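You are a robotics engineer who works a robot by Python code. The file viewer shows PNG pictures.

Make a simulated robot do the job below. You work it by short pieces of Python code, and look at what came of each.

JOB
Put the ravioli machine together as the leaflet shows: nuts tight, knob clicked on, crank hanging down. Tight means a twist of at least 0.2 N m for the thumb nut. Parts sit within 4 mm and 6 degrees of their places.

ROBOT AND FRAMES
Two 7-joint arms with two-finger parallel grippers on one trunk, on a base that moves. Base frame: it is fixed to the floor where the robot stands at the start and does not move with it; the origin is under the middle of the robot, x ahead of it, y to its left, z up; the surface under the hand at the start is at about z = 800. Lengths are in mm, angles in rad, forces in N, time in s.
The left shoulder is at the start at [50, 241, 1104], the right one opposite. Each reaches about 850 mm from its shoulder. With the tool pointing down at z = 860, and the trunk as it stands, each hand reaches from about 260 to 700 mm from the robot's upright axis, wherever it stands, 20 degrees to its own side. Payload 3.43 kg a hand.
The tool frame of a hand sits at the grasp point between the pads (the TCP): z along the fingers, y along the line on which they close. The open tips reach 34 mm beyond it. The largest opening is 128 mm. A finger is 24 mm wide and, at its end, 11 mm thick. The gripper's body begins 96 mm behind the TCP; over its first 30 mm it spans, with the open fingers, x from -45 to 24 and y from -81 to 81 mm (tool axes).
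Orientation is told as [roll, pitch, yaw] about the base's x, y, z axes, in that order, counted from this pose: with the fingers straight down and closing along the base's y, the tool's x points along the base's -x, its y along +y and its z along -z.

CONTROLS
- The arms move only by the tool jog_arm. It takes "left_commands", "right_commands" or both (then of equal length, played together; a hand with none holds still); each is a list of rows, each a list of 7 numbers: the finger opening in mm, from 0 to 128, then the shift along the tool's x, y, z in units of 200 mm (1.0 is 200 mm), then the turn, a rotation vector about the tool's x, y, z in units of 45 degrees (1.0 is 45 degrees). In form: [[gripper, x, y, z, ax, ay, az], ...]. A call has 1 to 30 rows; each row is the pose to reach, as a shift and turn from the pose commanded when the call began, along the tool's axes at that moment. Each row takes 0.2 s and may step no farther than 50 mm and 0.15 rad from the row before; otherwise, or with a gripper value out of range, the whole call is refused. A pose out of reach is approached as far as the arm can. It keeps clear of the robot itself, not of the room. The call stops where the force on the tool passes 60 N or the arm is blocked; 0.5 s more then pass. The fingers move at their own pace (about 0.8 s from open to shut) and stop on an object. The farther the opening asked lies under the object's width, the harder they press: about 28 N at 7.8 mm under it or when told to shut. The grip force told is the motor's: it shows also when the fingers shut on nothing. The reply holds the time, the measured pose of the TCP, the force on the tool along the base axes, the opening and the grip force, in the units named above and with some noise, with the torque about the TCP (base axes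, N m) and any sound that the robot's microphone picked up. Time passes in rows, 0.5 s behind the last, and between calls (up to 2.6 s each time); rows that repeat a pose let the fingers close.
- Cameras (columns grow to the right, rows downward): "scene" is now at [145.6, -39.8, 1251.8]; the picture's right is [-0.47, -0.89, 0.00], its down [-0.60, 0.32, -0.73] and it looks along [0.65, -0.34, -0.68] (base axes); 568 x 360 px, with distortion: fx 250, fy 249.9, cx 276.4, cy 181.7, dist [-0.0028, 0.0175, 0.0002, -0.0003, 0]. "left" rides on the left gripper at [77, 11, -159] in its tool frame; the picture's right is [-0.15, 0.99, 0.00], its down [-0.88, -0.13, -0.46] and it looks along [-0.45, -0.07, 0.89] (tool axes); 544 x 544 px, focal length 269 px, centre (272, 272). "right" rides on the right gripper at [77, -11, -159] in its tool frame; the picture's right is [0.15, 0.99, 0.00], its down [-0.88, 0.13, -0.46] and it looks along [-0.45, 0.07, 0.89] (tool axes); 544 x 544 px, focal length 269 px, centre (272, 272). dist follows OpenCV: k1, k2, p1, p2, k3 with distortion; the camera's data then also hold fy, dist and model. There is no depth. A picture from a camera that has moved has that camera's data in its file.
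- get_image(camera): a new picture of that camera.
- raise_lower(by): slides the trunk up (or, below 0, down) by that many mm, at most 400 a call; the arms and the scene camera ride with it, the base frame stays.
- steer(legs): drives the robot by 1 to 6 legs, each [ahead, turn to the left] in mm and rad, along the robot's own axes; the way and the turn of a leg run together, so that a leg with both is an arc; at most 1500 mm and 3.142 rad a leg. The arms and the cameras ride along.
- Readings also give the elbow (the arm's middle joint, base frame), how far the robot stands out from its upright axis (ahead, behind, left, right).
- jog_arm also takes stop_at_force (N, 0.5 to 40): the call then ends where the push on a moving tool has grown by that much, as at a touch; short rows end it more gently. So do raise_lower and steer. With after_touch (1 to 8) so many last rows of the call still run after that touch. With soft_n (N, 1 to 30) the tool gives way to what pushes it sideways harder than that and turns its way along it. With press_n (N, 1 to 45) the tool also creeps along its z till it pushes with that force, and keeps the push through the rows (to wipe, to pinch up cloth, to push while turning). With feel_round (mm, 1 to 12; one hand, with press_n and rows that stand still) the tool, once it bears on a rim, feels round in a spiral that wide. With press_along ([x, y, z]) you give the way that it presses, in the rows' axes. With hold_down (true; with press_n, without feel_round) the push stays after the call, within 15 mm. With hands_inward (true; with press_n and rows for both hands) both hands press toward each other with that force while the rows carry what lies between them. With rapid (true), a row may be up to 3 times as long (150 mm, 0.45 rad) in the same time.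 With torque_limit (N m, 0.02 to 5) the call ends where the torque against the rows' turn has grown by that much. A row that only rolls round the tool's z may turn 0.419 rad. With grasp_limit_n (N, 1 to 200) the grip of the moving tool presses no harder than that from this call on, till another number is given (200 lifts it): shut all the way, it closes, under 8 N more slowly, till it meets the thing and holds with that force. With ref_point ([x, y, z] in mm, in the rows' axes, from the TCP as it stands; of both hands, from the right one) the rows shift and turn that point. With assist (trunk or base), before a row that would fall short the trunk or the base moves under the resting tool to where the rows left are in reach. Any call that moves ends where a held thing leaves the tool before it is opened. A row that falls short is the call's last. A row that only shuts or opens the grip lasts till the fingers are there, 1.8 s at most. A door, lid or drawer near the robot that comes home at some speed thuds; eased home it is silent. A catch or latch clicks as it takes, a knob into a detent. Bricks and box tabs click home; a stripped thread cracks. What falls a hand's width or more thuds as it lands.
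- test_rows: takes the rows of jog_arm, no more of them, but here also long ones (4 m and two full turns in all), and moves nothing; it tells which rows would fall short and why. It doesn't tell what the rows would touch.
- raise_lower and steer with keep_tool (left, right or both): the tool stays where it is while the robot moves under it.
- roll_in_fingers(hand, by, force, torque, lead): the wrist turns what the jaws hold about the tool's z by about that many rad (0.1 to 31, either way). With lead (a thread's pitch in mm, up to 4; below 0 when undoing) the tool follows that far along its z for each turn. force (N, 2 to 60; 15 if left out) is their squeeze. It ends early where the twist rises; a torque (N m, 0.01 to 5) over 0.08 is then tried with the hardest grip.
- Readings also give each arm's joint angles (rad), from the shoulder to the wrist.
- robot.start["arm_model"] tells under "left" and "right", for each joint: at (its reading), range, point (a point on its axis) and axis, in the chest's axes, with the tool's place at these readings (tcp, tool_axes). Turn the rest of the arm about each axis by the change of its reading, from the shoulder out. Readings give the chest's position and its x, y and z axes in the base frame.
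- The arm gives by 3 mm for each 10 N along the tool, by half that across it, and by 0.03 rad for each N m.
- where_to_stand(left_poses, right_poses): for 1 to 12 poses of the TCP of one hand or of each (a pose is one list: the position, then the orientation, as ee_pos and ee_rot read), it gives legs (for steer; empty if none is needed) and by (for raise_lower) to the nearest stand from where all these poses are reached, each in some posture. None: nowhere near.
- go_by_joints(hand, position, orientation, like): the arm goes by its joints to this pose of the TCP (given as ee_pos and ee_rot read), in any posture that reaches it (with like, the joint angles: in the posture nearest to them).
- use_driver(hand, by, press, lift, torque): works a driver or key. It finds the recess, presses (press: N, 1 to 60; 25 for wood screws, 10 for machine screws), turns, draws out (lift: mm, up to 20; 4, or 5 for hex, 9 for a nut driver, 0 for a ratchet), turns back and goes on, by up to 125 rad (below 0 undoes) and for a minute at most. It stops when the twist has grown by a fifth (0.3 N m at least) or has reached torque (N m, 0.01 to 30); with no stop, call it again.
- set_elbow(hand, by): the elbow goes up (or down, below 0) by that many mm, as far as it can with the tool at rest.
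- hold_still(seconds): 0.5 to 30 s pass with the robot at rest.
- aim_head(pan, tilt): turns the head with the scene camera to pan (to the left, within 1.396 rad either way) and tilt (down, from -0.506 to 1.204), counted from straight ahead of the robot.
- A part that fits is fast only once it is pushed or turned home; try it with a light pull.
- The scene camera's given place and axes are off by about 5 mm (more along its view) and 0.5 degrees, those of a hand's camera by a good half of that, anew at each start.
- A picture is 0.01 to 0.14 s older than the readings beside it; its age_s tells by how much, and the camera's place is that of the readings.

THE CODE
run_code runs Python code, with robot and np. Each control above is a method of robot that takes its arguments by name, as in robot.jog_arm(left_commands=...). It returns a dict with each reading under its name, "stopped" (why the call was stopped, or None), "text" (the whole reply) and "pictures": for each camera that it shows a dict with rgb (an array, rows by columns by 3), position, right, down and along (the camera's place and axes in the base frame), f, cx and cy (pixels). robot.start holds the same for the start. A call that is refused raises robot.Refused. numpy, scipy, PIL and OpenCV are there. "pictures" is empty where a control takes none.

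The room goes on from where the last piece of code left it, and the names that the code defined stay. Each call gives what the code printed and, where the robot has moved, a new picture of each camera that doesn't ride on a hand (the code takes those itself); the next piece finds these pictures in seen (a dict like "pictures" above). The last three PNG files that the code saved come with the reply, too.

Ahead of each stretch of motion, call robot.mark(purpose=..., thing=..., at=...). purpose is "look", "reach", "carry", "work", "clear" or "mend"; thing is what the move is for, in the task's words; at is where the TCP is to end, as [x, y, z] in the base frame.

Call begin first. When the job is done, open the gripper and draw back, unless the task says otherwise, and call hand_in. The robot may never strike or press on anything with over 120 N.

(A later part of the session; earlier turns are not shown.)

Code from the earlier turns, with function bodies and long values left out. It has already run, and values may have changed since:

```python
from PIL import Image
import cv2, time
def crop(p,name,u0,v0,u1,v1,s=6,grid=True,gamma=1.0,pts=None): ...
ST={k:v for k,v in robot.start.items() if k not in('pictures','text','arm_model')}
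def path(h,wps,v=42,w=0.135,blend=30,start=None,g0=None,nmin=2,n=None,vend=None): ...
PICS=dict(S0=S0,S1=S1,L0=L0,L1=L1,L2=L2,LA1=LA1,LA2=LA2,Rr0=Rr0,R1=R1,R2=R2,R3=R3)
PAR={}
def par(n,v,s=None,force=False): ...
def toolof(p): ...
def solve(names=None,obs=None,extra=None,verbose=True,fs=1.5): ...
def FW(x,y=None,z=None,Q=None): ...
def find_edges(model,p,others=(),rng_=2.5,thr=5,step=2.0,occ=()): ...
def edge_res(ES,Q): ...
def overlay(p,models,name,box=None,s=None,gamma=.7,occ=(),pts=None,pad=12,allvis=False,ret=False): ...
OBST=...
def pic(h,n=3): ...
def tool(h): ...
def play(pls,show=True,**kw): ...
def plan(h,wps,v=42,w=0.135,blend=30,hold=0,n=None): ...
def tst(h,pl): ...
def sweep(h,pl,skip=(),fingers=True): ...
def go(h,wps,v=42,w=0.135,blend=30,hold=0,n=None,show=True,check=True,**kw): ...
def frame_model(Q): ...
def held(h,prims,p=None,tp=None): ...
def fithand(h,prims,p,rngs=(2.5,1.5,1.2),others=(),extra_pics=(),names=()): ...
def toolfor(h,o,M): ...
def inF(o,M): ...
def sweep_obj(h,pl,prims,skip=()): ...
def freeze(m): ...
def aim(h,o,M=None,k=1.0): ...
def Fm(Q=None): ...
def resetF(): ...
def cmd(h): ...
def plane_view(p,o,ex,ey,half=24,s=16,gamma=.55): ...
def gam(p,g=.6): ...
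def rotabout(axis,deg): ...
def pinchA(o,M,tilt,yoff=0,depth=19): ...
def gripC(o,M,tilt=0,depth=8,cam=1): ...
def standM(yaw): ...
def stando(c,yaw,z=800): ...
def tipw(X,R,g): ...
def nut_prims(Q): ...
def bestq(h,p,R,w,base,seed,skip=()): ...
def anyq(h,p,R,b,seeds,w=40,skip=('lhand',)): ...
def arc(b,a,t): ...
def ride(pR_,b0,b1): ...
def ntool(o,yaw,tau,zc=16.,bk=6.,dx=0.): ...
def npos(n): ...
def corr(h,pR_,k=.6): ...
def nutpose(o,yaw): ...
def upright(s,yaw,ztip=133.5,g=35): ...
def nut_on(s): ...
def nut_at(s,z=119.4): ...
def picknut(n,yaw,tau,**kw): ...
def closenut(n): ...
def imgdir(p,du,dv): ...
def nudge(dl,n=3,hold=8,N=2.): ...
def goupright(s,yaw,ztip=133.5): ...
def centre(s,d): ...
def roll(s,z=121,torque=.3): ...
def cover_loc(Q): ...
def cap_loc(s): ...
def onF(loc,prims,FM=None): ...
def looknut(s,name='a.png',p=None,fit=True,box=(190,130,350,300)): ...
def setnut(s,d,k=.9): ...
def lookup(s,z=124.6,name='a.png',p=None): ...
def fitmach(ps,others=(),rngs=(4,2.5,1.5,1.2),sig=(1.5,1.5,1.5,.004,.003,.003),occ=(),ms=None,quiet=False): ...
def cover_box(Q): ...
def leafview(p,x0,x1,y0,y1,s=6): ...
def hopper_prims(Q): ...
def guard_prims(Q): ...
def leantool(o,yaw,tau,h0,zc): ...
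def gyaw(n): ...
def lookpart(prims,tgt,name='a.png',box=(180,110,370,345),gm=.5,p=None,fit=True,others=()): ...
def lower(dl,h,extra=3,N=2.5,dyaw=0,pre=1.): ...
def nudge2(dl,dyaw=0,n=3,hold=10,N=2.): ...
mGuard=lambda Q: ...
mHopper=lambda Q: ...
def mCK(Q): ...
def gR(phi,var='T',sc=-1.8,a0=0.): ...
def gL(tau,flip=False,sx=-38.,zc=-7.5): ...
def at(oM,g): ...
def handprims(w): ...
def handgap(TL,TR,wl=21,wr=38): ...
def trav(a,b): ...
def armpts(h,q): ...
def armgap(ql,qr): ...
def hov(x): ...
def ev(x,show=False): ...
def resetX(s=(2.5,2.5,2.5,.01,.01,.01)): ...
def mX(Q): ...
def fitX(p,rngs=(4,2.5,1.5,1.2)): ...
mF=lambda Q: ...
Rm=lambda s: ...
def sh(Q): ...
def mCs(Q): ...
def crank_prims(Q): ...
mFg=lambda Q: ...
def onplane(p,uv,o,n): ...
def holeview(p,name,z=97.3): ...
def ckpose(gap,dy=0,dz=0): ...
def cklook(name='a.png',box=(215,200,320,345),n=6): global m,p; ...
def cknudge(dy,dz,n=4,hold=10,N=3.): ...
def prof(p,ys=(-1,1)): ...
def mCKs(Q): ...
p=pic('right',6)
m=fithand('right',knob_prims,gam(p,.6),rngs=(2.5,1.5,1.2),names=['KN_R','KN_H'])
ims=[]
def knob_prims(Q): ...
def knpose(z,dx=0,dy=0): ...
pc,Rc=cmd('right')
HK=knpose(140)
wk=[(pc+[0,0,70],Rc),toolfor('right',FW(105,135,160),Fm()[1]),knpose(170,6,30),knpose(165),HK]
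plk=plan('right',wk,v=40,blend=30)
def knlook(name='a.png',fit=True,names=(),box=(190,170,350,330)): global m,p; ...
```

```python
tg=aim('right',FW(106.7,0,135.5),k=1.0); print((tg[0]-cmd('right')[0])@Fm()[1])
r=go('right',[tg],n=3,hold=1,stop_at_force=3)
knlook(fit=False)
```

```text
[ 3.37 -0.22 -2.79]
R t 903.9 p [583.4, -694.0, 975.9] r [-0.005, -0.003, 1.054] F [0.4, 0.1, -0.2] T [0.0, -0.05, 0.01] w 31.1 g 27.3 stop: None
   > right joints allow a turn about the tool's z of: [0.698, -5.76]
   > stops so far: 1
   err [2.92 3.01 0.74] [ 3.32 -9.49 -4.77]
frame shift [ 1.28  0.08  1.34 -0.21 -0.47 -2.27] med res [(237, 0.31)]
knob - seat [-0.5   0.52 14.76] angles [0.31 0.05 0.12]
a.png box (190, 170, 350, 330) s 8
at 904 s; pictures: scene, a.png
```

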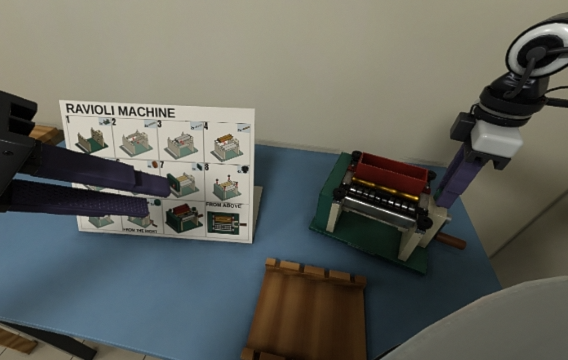

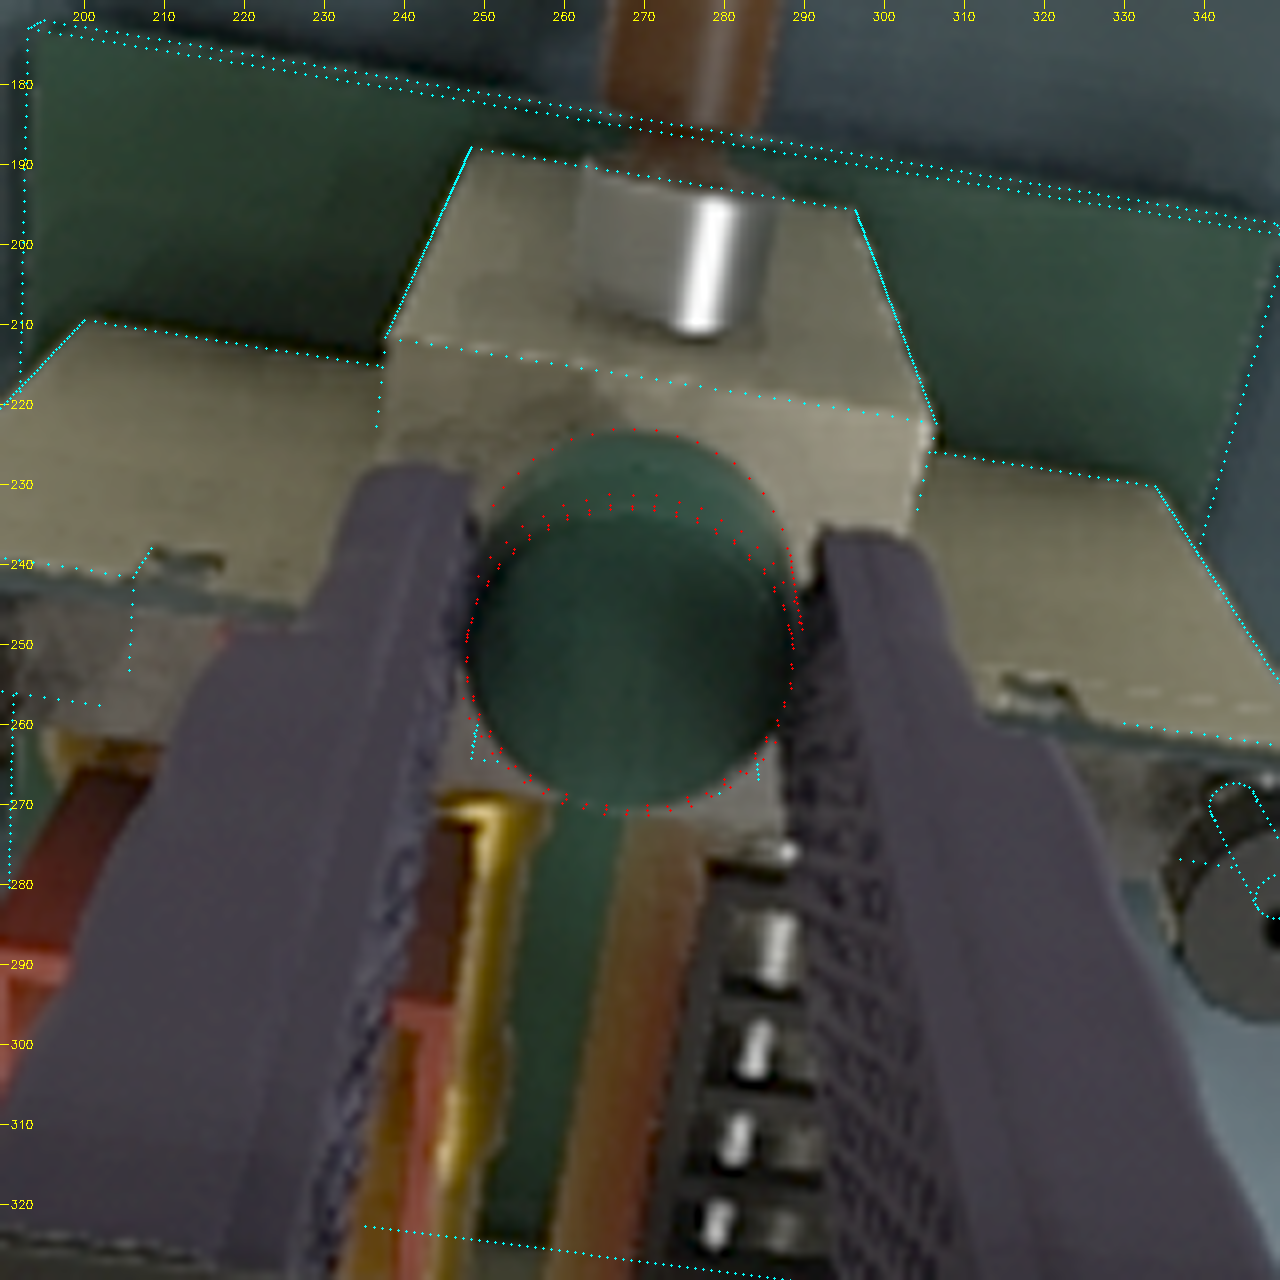

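```python
robot.mark(purpose='work',thing='knob',at=[float(x) for x in knpose(121.5)[0]])
lower((.6,-.5),14.8,extra=3,N=3,pre=1.2)
knlook(fit=False)
```

```text
R t 906.1 p [584.0, -694.3, 958.7] r [-0.003, -0.003, 1.054] F [-0.9, 0.5, -2.2] T [0.03, 0.04, -0.03] w 31.1 g 27.4 stop: stopped in row 8 (right hand): the force on the tool changed by as much as was asked; the commanded pose now lies on the row's line, as far along as the tool got
   > right joints allow a turn about the tool's z of: [0.698, -5.76]
   > heard: snap
   > stops so far: 1
   > stopped in row 8 (right hand): the force on the tool changed by as much as was asked; the commanded pose now lies on the row's line, as far along as the tool got
sank 17.300765081684972
frame shift [ 0.35 -0.48  1.32  0.05 -0.05 -3.25] med res [(250, 0.28)]
knob - seat [-0.25  0.08 -2.63] angles [0.15 0.09 0.17]
a.png box (190, 170, 350, 330) s 8
at 906 s; pictures: scene, a.png
```

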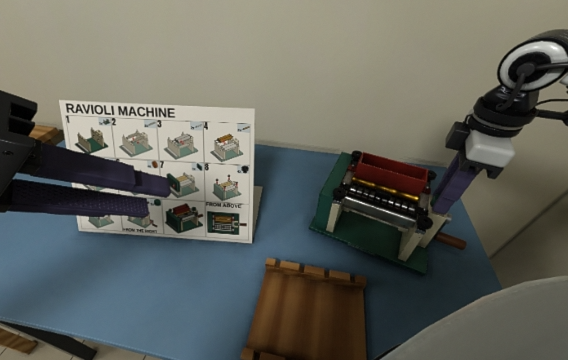

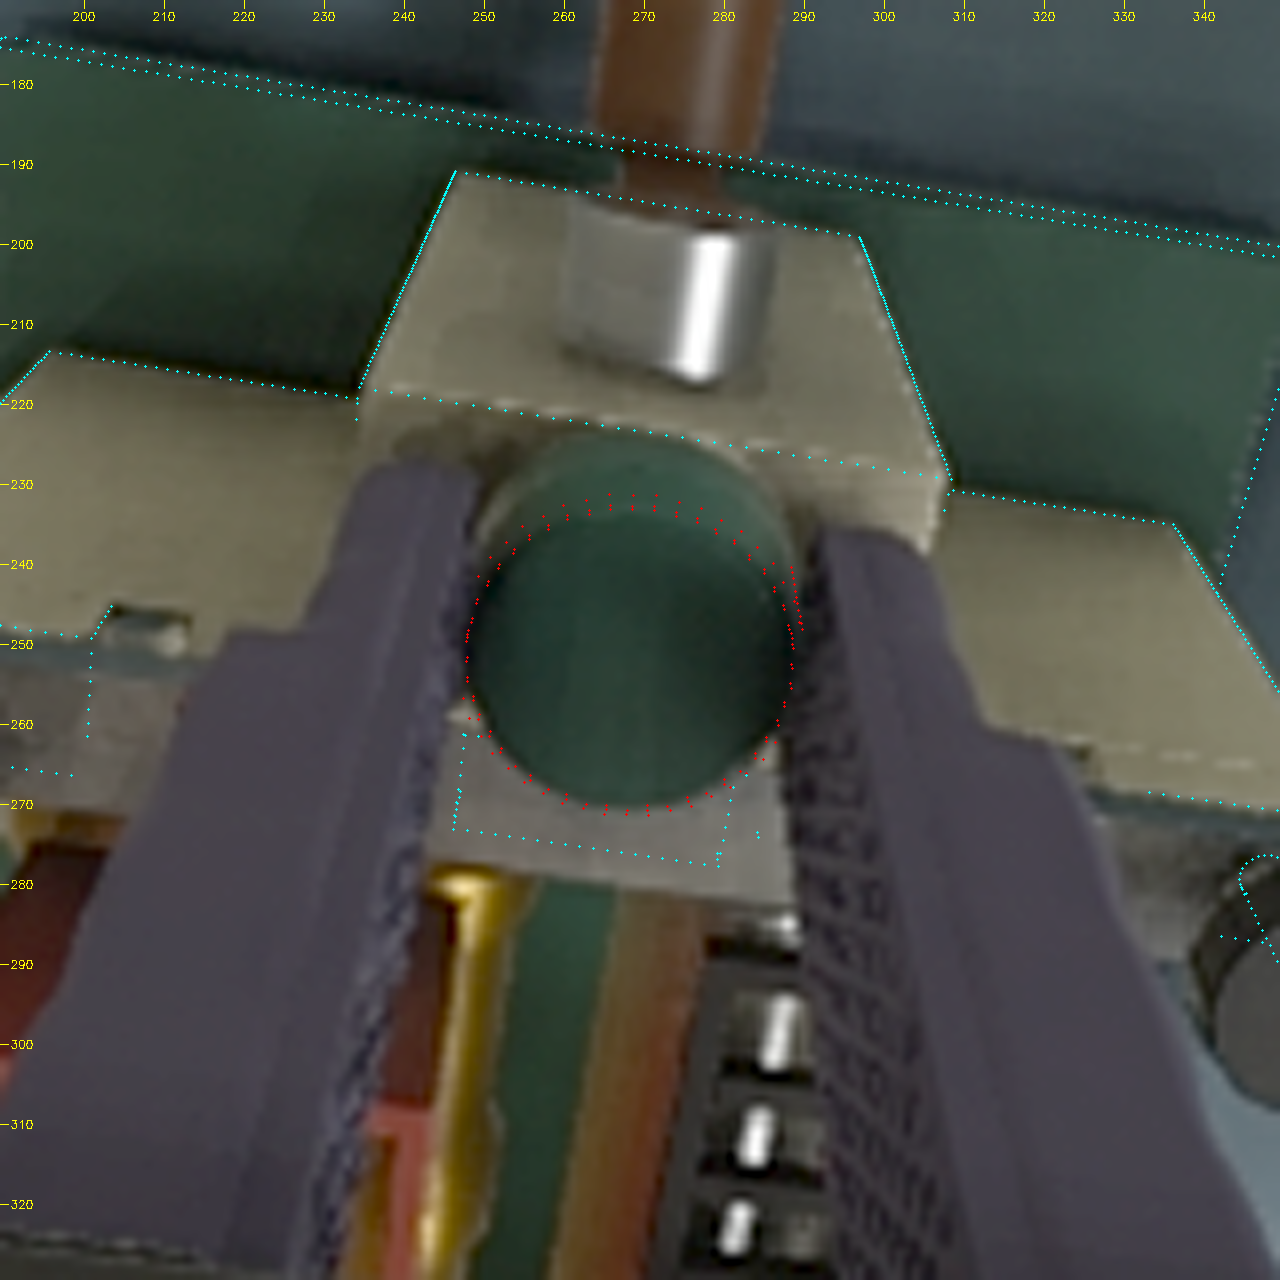

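```python
pc,Rc=cmd('right'); z0=tool('right')[0][2]
r=play({'right':[(pc,Rc,0)]*5},press_n=10,press_along=[float(x) for x in Rc.T@[0,0,-1]])
print('sank',z0-tool('right')[0][2]); z1=tool('right')[0][2]
knlook(fit=False,name=None)
```

```text
R t 907.3 p [584.0, -694.3, 958.7] r [-0.003, -0.003, 1.052] F [-1.0, 0.9, 11.0] T [0.0, 0.07, 0.01] w 31.1 g 27.8 stop: None
   > right joints allow a turn about the tool's z of: [0.698, -5.76]
   > stops so far: 1
sank -0.012708701313613346
frame shift [ 0.3  -0.46  1.29 -0.32 -0.3  -3.28] med res [(246, 0.28)]
knob - seat [-0.23  0.09 -2.59] angles [0.24 0.11 0.17]
at 907 s; pictures: scene
```

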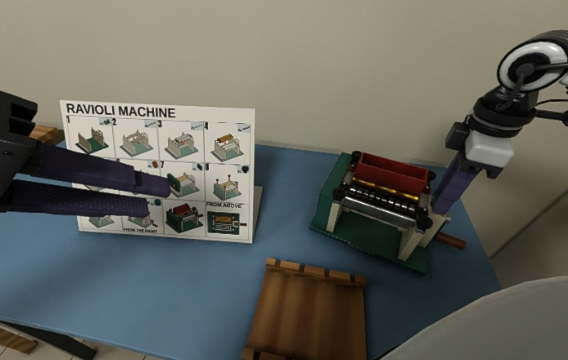

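```python
pc,Rc=cmd('right'); z0=tool('right')[0][2]
r=play({'right':[(pc,Rc,0)]*6},press_n=3,press_along=[float(x) for x in Rc.T@[0,0,1]])
print('rose',tool('right')[0][2]-z0)
knlook(fit=False,name='a.png')
```

```text
R t 908.9 p [584.6, -694.5, 964.1] r [-0.001, -0.003, 1.054] F [-0.8, -0.2, -0.7] T [-0.02, 0.01, -0.02] w 31.1 g 27.6 stop: None
   > right joints allow a turn about the tool's z of: [0.698, -5.76]
   > heard: pop
   > stops so far: 1
rose 6.506431616977352
frame shift [-0.01 -0.36  1.8  -0.64 -0.21 -3.63] med res [(226, 0.27)]
knob - seat [-0.12  0.13  3.36] angles [0.13 0.04 0.16]
a.png box (190, 170, 350, 330) s 8
at 909 s; pictures: scene, a.png
```

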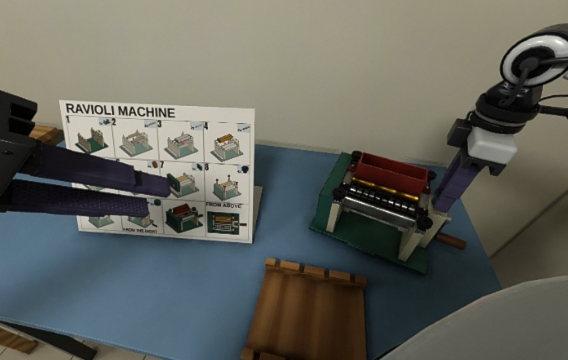

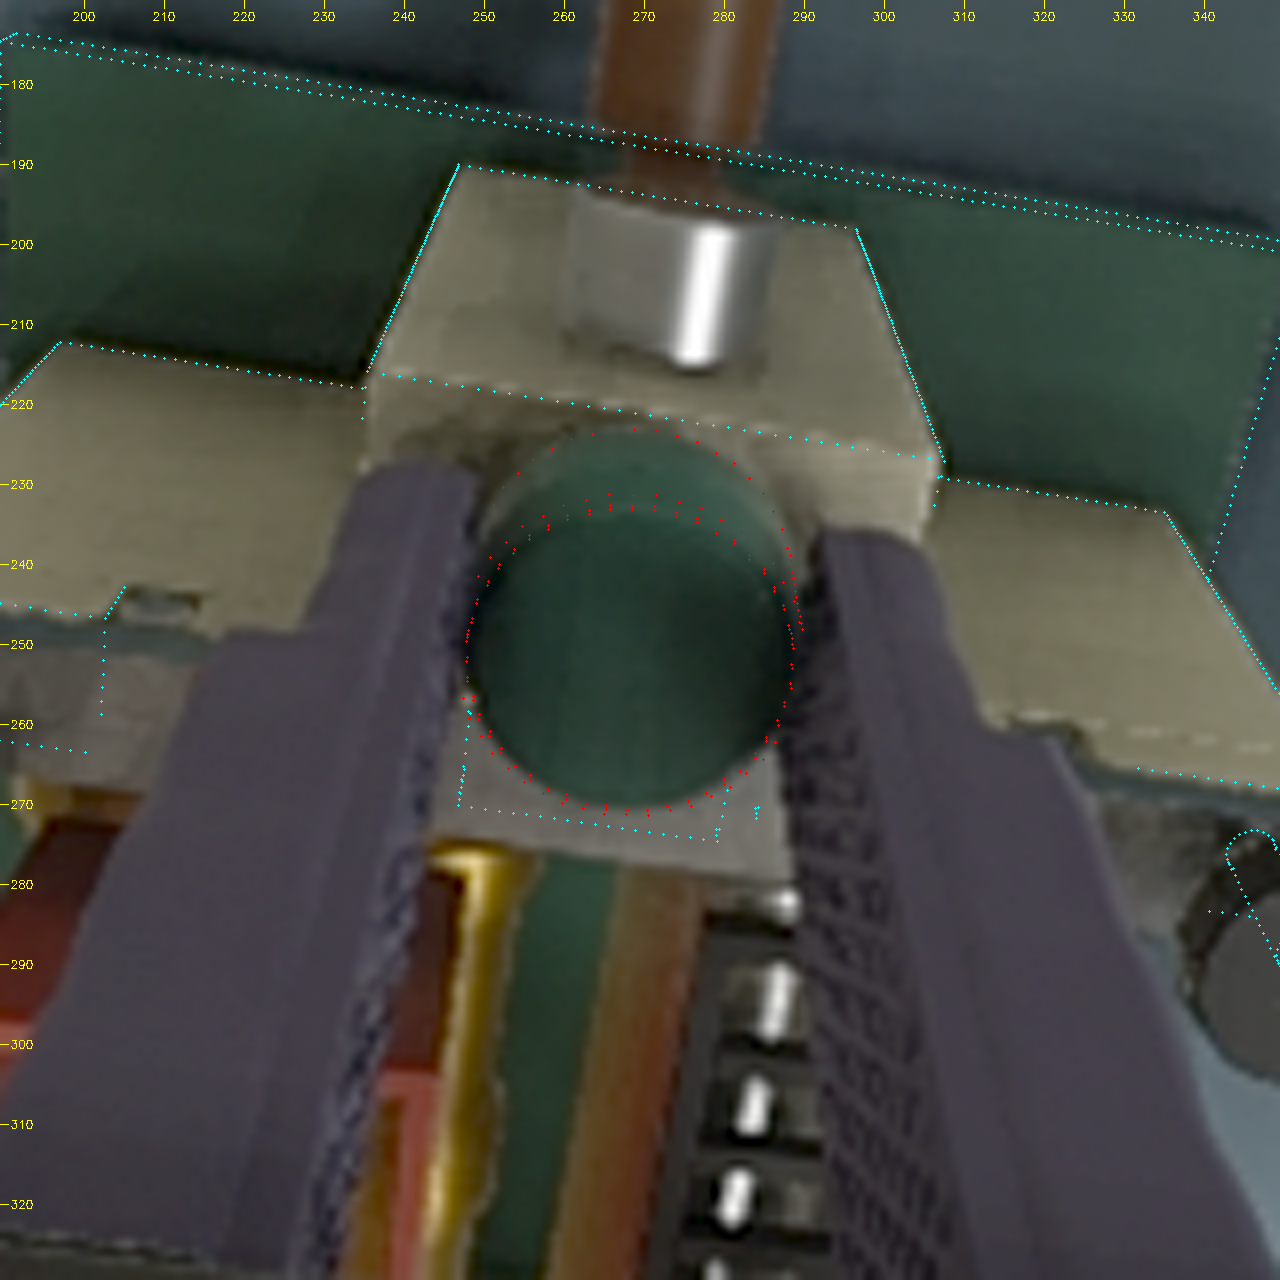

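```python
robot.mark(purpose='mend',thing='knob',at=[float(x) for x in knpose(121.5)[0]])
pc,Rc=cmd('right')
r=go('right',[(pc+[0,0,8],Rc,0)],n=3,hold=1)
knlook(fit=False,name=None)
```

```text
R t 909.7 p [583.9, -695.1, 972.9] r [-0.003, -0.004, 1.054] F [-0.1, -0.2, 0.1] T [0.0, -0.01, -0.03] w 31.1 g 27.3 stop: None
   > right joints allow a turn about the tool's z of: [0.698, -5.76]
   > stops so far: 1
   err [0.61 0.93 0.18] [ 0.37 -1.49 -1.38]
frame shift [ 0.28  0.15  1.23 -0.26  0.2  -3.1 ] med res [(248, 0.32)]
knob - seat [-0.35 -0.18 11.68] angles [0.13 0.08 0.15]
at 910 s; pictures: scene
```

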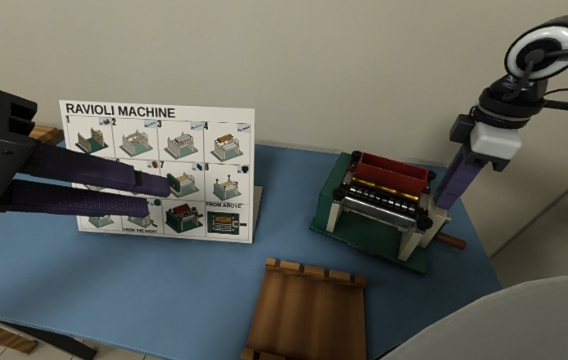

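```python
robot.mark(purpose='work',thing='knob',at=[float(x) for x in knpose(121.5)[0]])
lower((.15,.15),14.3,extra=6,N=9,pre=1.2)
knlook(fit=False,name=None)
```

```text
R t 912.0 p [583.4, -694.7, 959.0] r [-0.003, -0.003, 1.054] F [-0.1, 0.8, 0.6] T [0.03, 0.0, 0.01] w 31.1 g 27.9 stop: stopped in row 9 (right hand): the force on the tool changed by as much as was asked; the commanded pose now lies on the row's line, as far along as the tool got
   > right joints allow a turn about the tool's z of: [0.698, -5.76]
   > heard: snap
   > stops so far: 1
   > stopped in row 9 (right hand): the force on the tool changed by as much as was asked; the commanded pose now lies on the row's line, as far along as the tool got
sank 14.840332564825076
frame shift [-1.09 -0.49  1.01 -0.06 -0.13 -3.22] med res [(237, 0.23)]
knob - seat [-0.34  0.07 -2.96] angles [0.21 0.07 0.22]
at 912 s; pictures: scene
```

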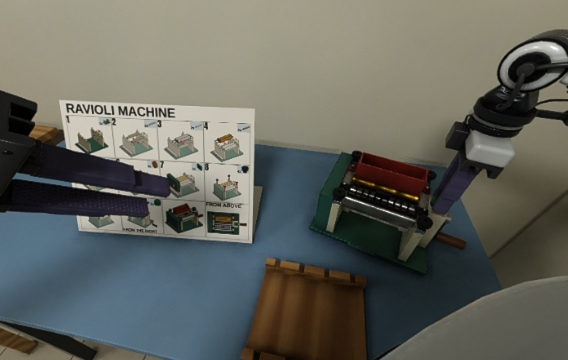

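```python
pc,Rc=cmd('right'); z0=tool('right')[0][2]
pl=[(pc+[0,0,.3*i],Rc,0) for i in range(1,11)]
r=play({'right':pl},stop_at_force=2.5)
print('rose',tool('right')[0][2]-z0)
knlook(fit=False,name=None)
```

```text
R t 913.8 p [583.4, -694.7, 959.0] r [-0.001, -0.003, 1.054] F [-0.5, 0.4, 0.4] T [-0.01, 0.01, -0.02] w 31.1 g 27.4 stop: stopped in row 6 (right hand): the force on the tool changed by as much as was asked; the commanded pose now lies on the row's line, as far along as the tool got
   > right joints allow a turn about the tool's z of: [0.698, -5.76]
   > stops so far: 1
   > stopped in row 6 (right hand): the force on the tool changed by as much as was asked; the commanded pose now lies on the row's line, as far along as the tool got
rose 0.013097310019816177
frame shift [-1.09 -0.48  0.91  0.38 -0.04 -3.17] med res [(241, 0.24)]
knob - seat [-0.31  0.06 -2.84] angles [0.17 0.07 0.19]
at 914 s; pictures: scene
```

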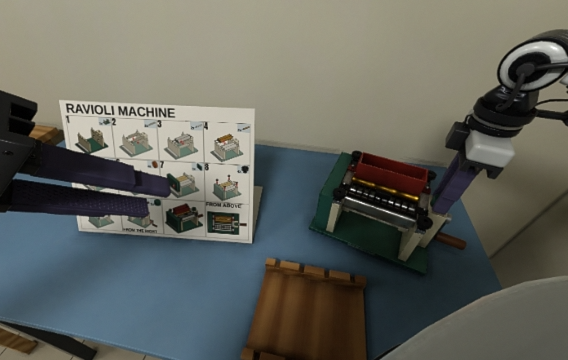

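```python
resetF(); Xf,Yf,Zf=Fm()[1].T
pc,Rc=cmd('right')
END=FW(150,-10,275)
A=[(pc,Rc,43)]*3+path('right',[(pc+[0,0,50]+3*Xf,Rc,43),(END,Rc,110)],v=36,blend=20,start=(pc,Rc))
OBST['knob']=freeze(lambda Q:(FW(106.7,0,121.5),Fm()[1],knob_prims(Q)))
print(len(A),[x[2] for x in A],tst('right',A)); print(sweep('right',A))
robot.mark(purpose='clear',thing='knob',at=[float(x) for x in END])
r=play({'right':A})
p=pic('right',8); Image.fromarray(gam(p,.6)['rgb']).resize((1088,1088),Image.LANCZOS).save('a.png')
crop(p,'b.png',170,120,380,330,6,gamma=.55)
ps=pic('scene',8); crop(ps,'c.png',295,130,485,290,7,gamma=.65)
```

```text
9 [43, 43, 43, 43, 43, 110, 110, 110, 110] every row is in reach
{'leaflet': 344.0, 'lstand': 375.9, 'frame': 2.9, 'wall': 226.6, 'table': 124.4, 'r2': 17.2, 'r1': 22.4, 'r3': 17.0, 'r4': 23.7, 'capR': 7.9, 'capL': 167.6, 'rack': 178.5, 'gears': 183.9, 'hopper': 6.2, 'guard': 6.0, 'cover': 184.2, 'nRR': 30.6, 'nFR': 28.9, 'nFL': 166.8, 'nRL': 166.8, 'crank': 24.2, 'knob': 4.7}
R t 916.5 p [552.6, -728.1, 1075.7] r [0.0, -0.003, 1.054] F [0.9, -0.3, -0.4] T [-0.04, 0.03, 0.01] w 110.1 g 0.1 stop: None
   > right joints allow a turn about the tool's z of: [0.698, -5.585]
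   > stops so far: 1
   err [0.5  0.01 0.61] [1.89 2.16 0.83]
at 917 s; pictures: scene, a.png, b.png, c.png
```

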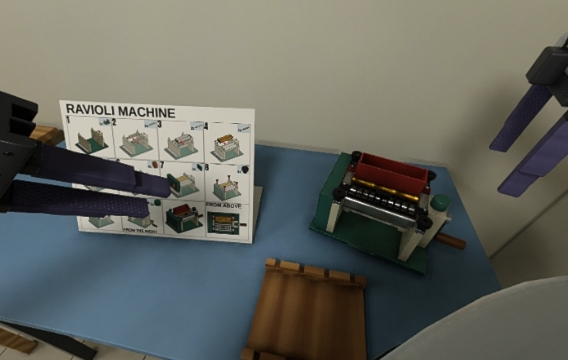

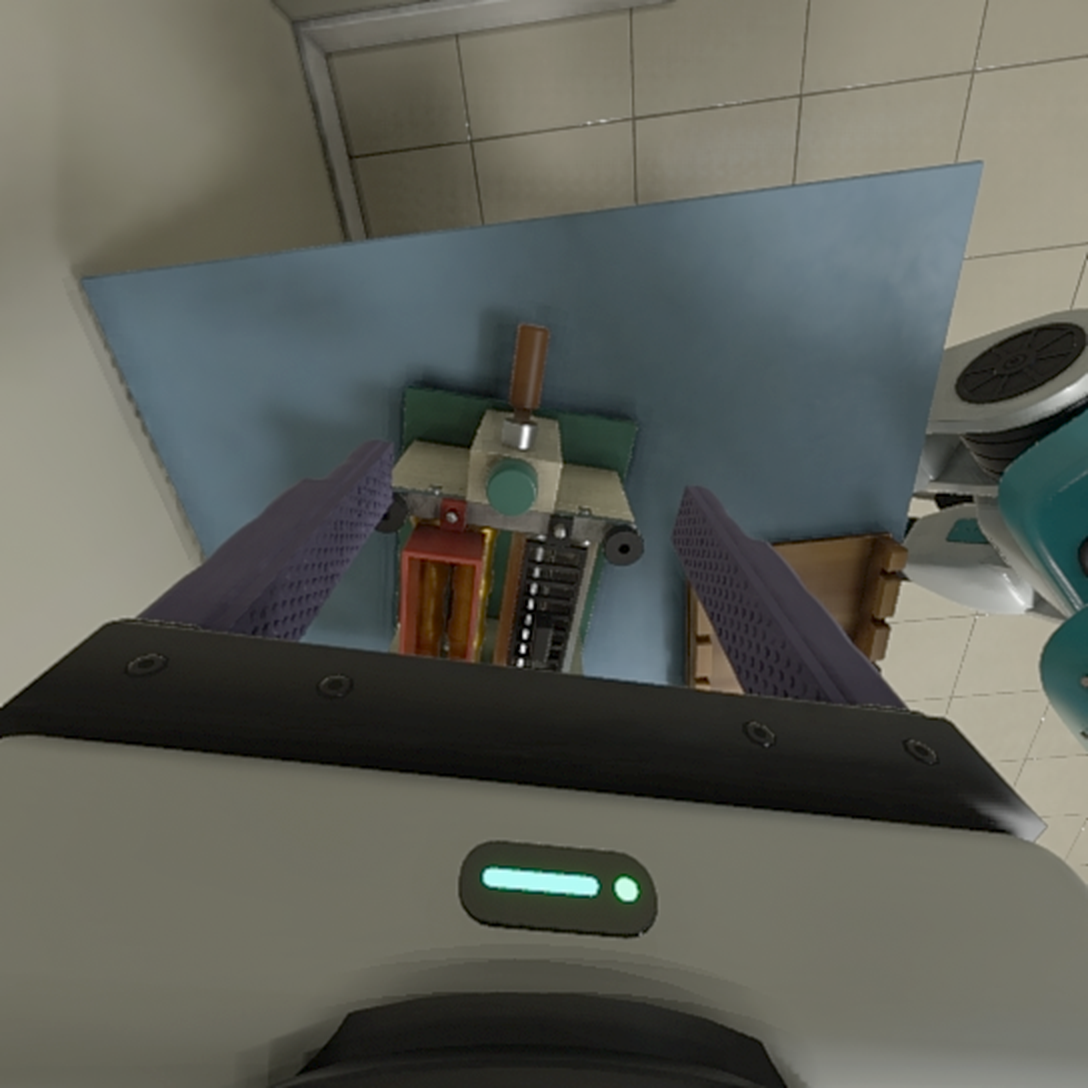

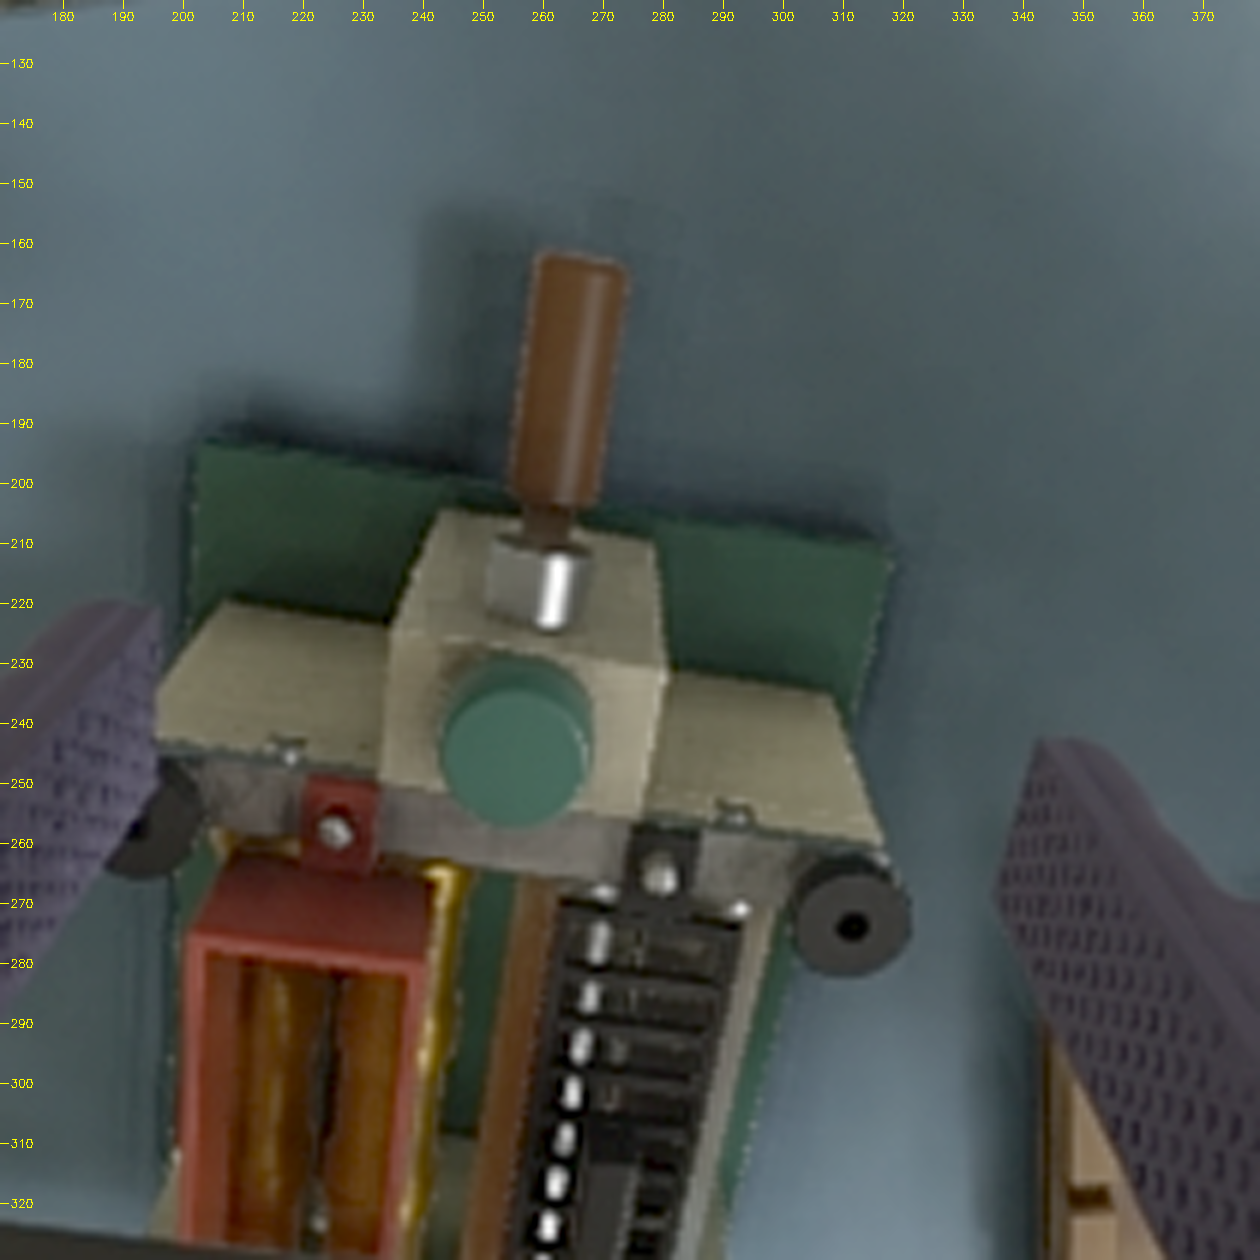

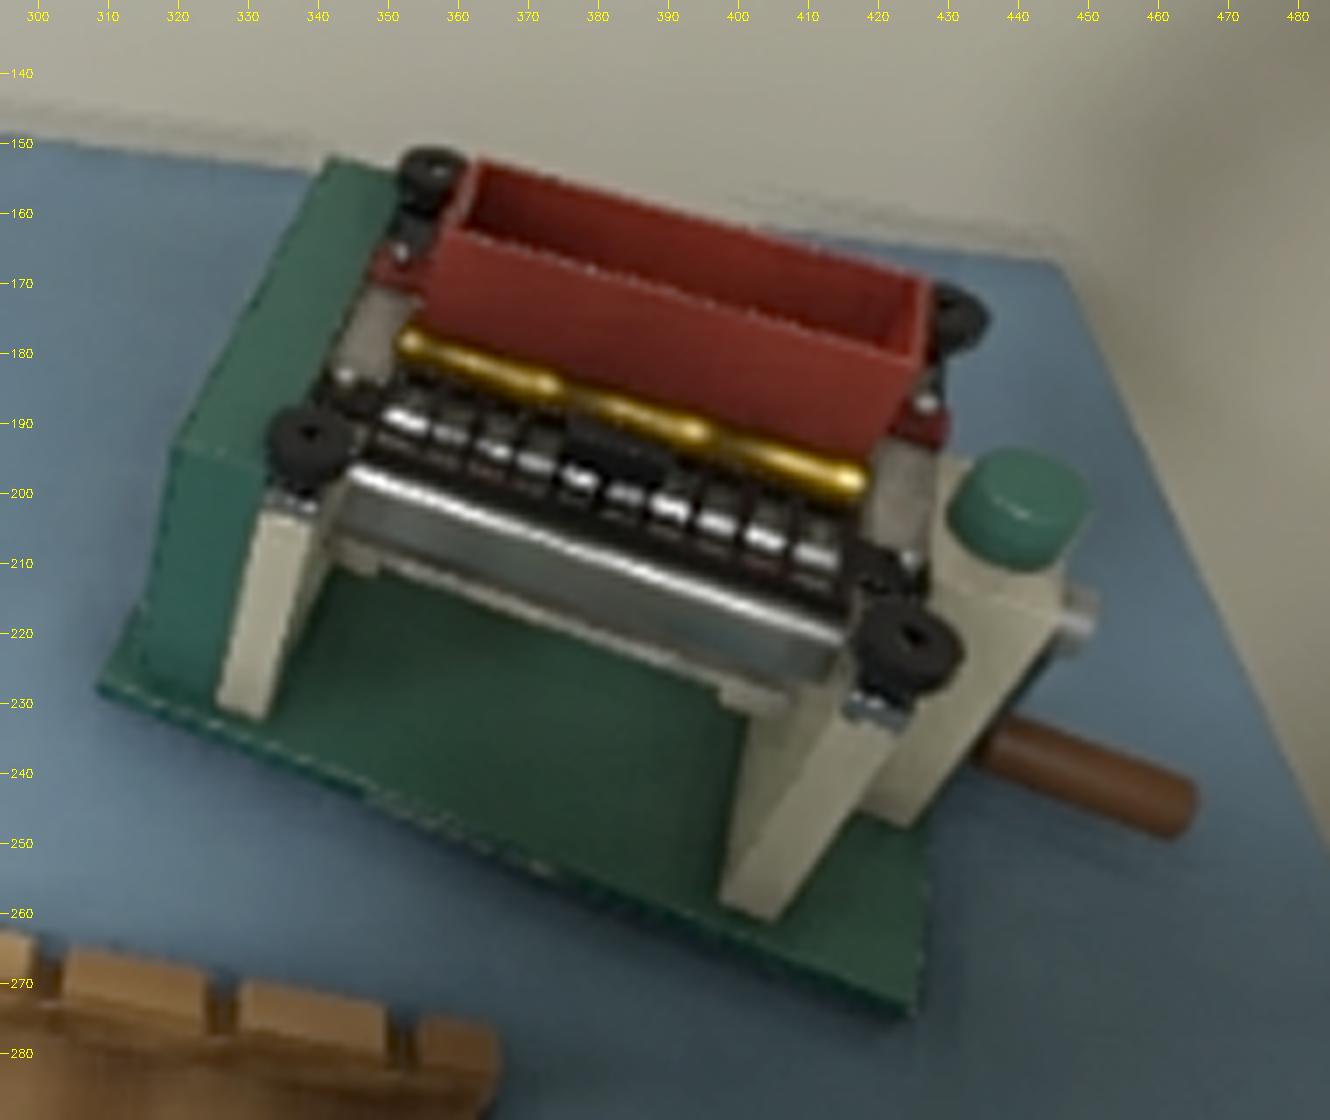

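```python
names=[n for n in PICS if n.startswith('R')][-12:]
for n in names:
    q=PICS[n]; resetF()
    try:
        for k,s in (('CS_g',2),('CS_z',.3),('CS_a',.05),('CS_b',.04)): par(k,0,s,True)
        if np.linalg.norm(toolof(q)[0]-FW(107,0,160))>160 : continue
        fitmach([q],[freeze(mCKs),OBST['knob']],rngs=(3,2,1.5,1.2),ms=[frame_model],quiet=True)
        for rg in (3,2,1.2):
            ES=[find_edges(mCKs,q,[frame_model],rng_=rg)]; solve(['CS_g','CS_z','CS_a','CS_b'],obs=[],extra=lambda Q:edge_res(ES,Q),fs=.8,verbose=False)
        print(n,'gap %.2f swing %.2f deg sag %.2f deg'%(PAR['CS_g'],np.degrees(PAR['CS_a']),np.degrees(PAR['CS_b'])))
    except Exception as e: print(n,e)
mK=lambda Q:(FW(106.7,0,121.5),Fm()[1],knob_prims(Q))
overlay(PICS[names[-1]],[mCKs,mK,frame_model,mGuard,mHopper],'a.png',box=(180,145,335,325),gamma=.55)
pl_=pic('left',4); Image.fromarray(gam(pl_,.6)['rgb']).resize((900,900),Image.LANCZOS).save('b.png')
p=PICS['LA2']; crop(p,'c.png',0,35,255,180,5,gamma=.9); Image.open('c.png').rotate(180).save('c.png')
print({k:ST[k] for k in ('left_width','right_width','left_ee_pos','right_ee_pos')})
```

```text
R223 gap 1.43 swing 0.56 deg sag 2.44 deg
R226 gap 1.35 swing 0.76 deg sag 2.46 deg
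R227 gap 1.43 swing 0.70 deg sag 2.58 deg
R228 gap 1.65 swing 0.77 deg sag 2.66 deg
R229 gap 1.54 swing 0.83 deg sag 2.49 deg
R230 gap 1.53 swing 0.80 deg sag 2.54 deg
R231 gap 1.44 swing 0.64 deg sag 2.53 deg
R232 gap 1.54 swing 0.81 deg sag 2.46 deg
R233 gap 1.67 swing 0.78 deg sag 2.59 deg
R234 gap 1.59 swing 0.88 deg sag 2.14 deg
a.png box (180, 145, 335, 325) s 7
{'left_width': 35.6, 'right_width': 110.1, 'left_ee_pos': [465.8, -190.8, 1098.9], 'right_ee_pos': [552.6, -728.1, 1075.7]}
at 917 s; pictures: a.png, b.png, c.png
```

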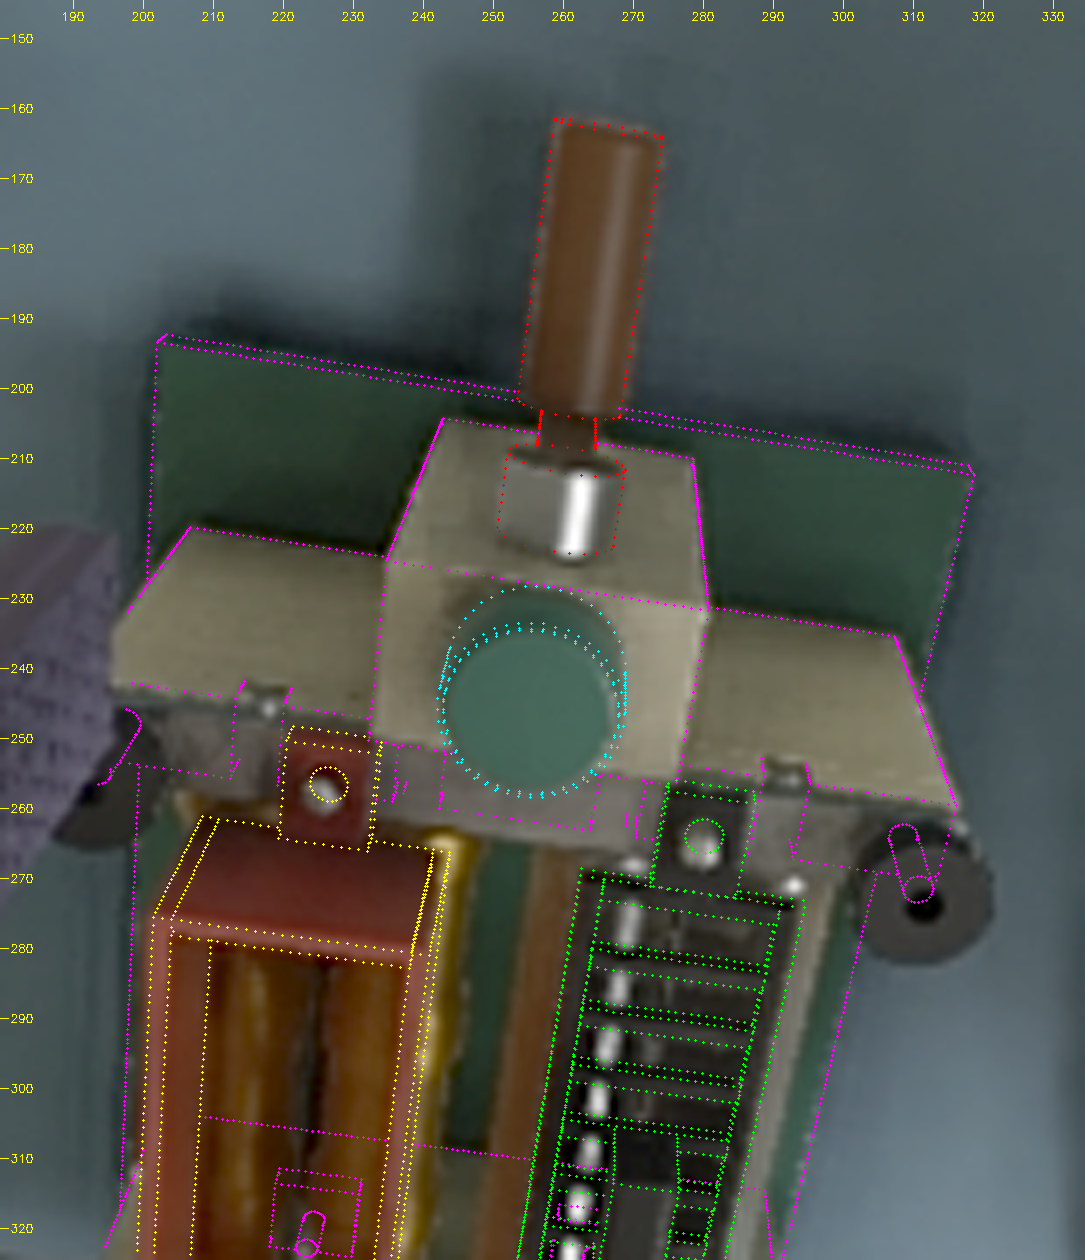

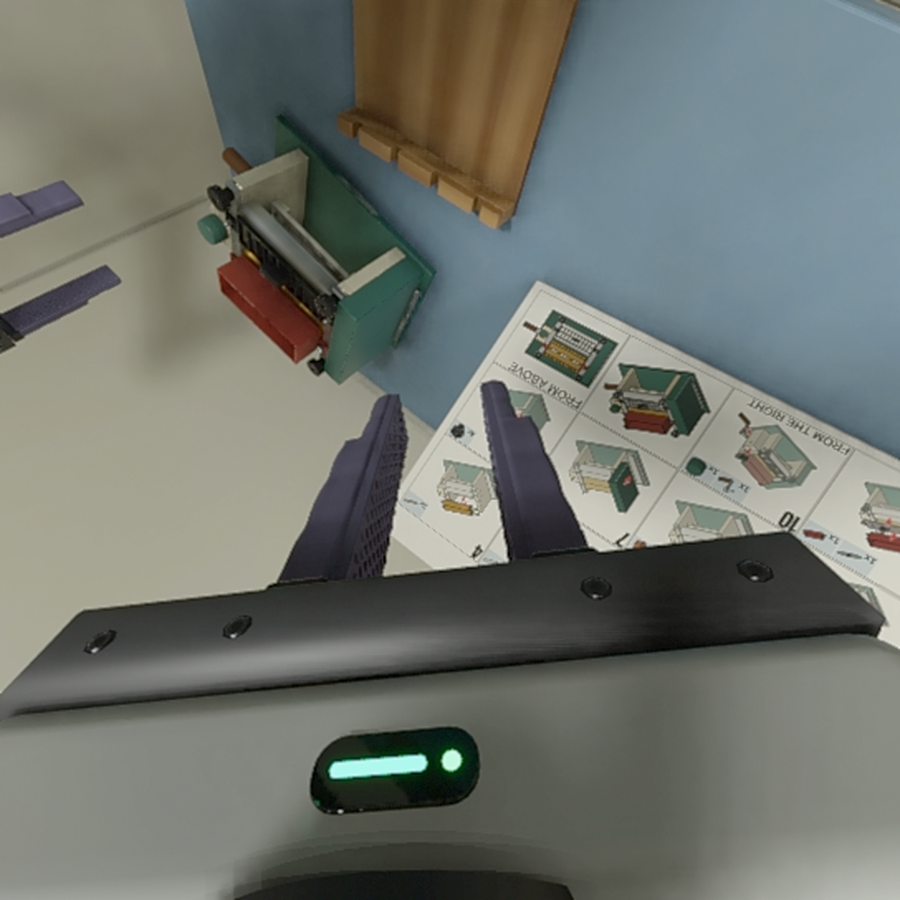

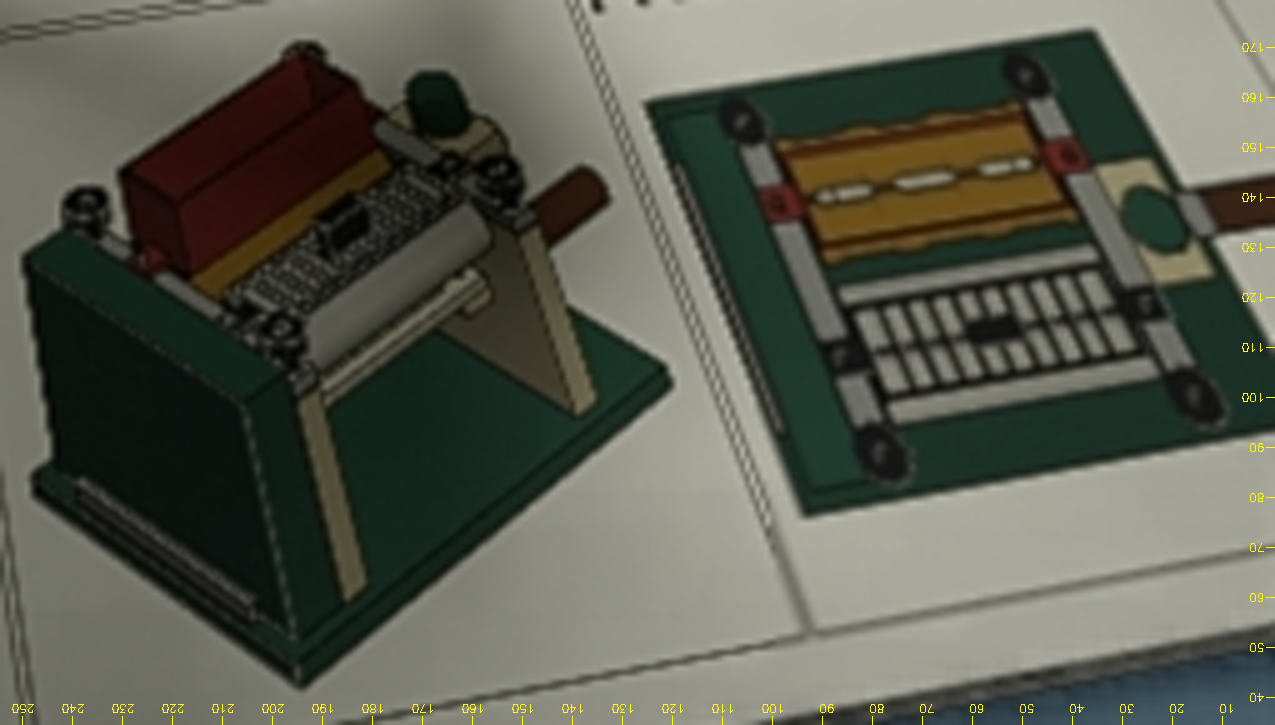

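Request:
hand_in()

```text
Handed in.
```

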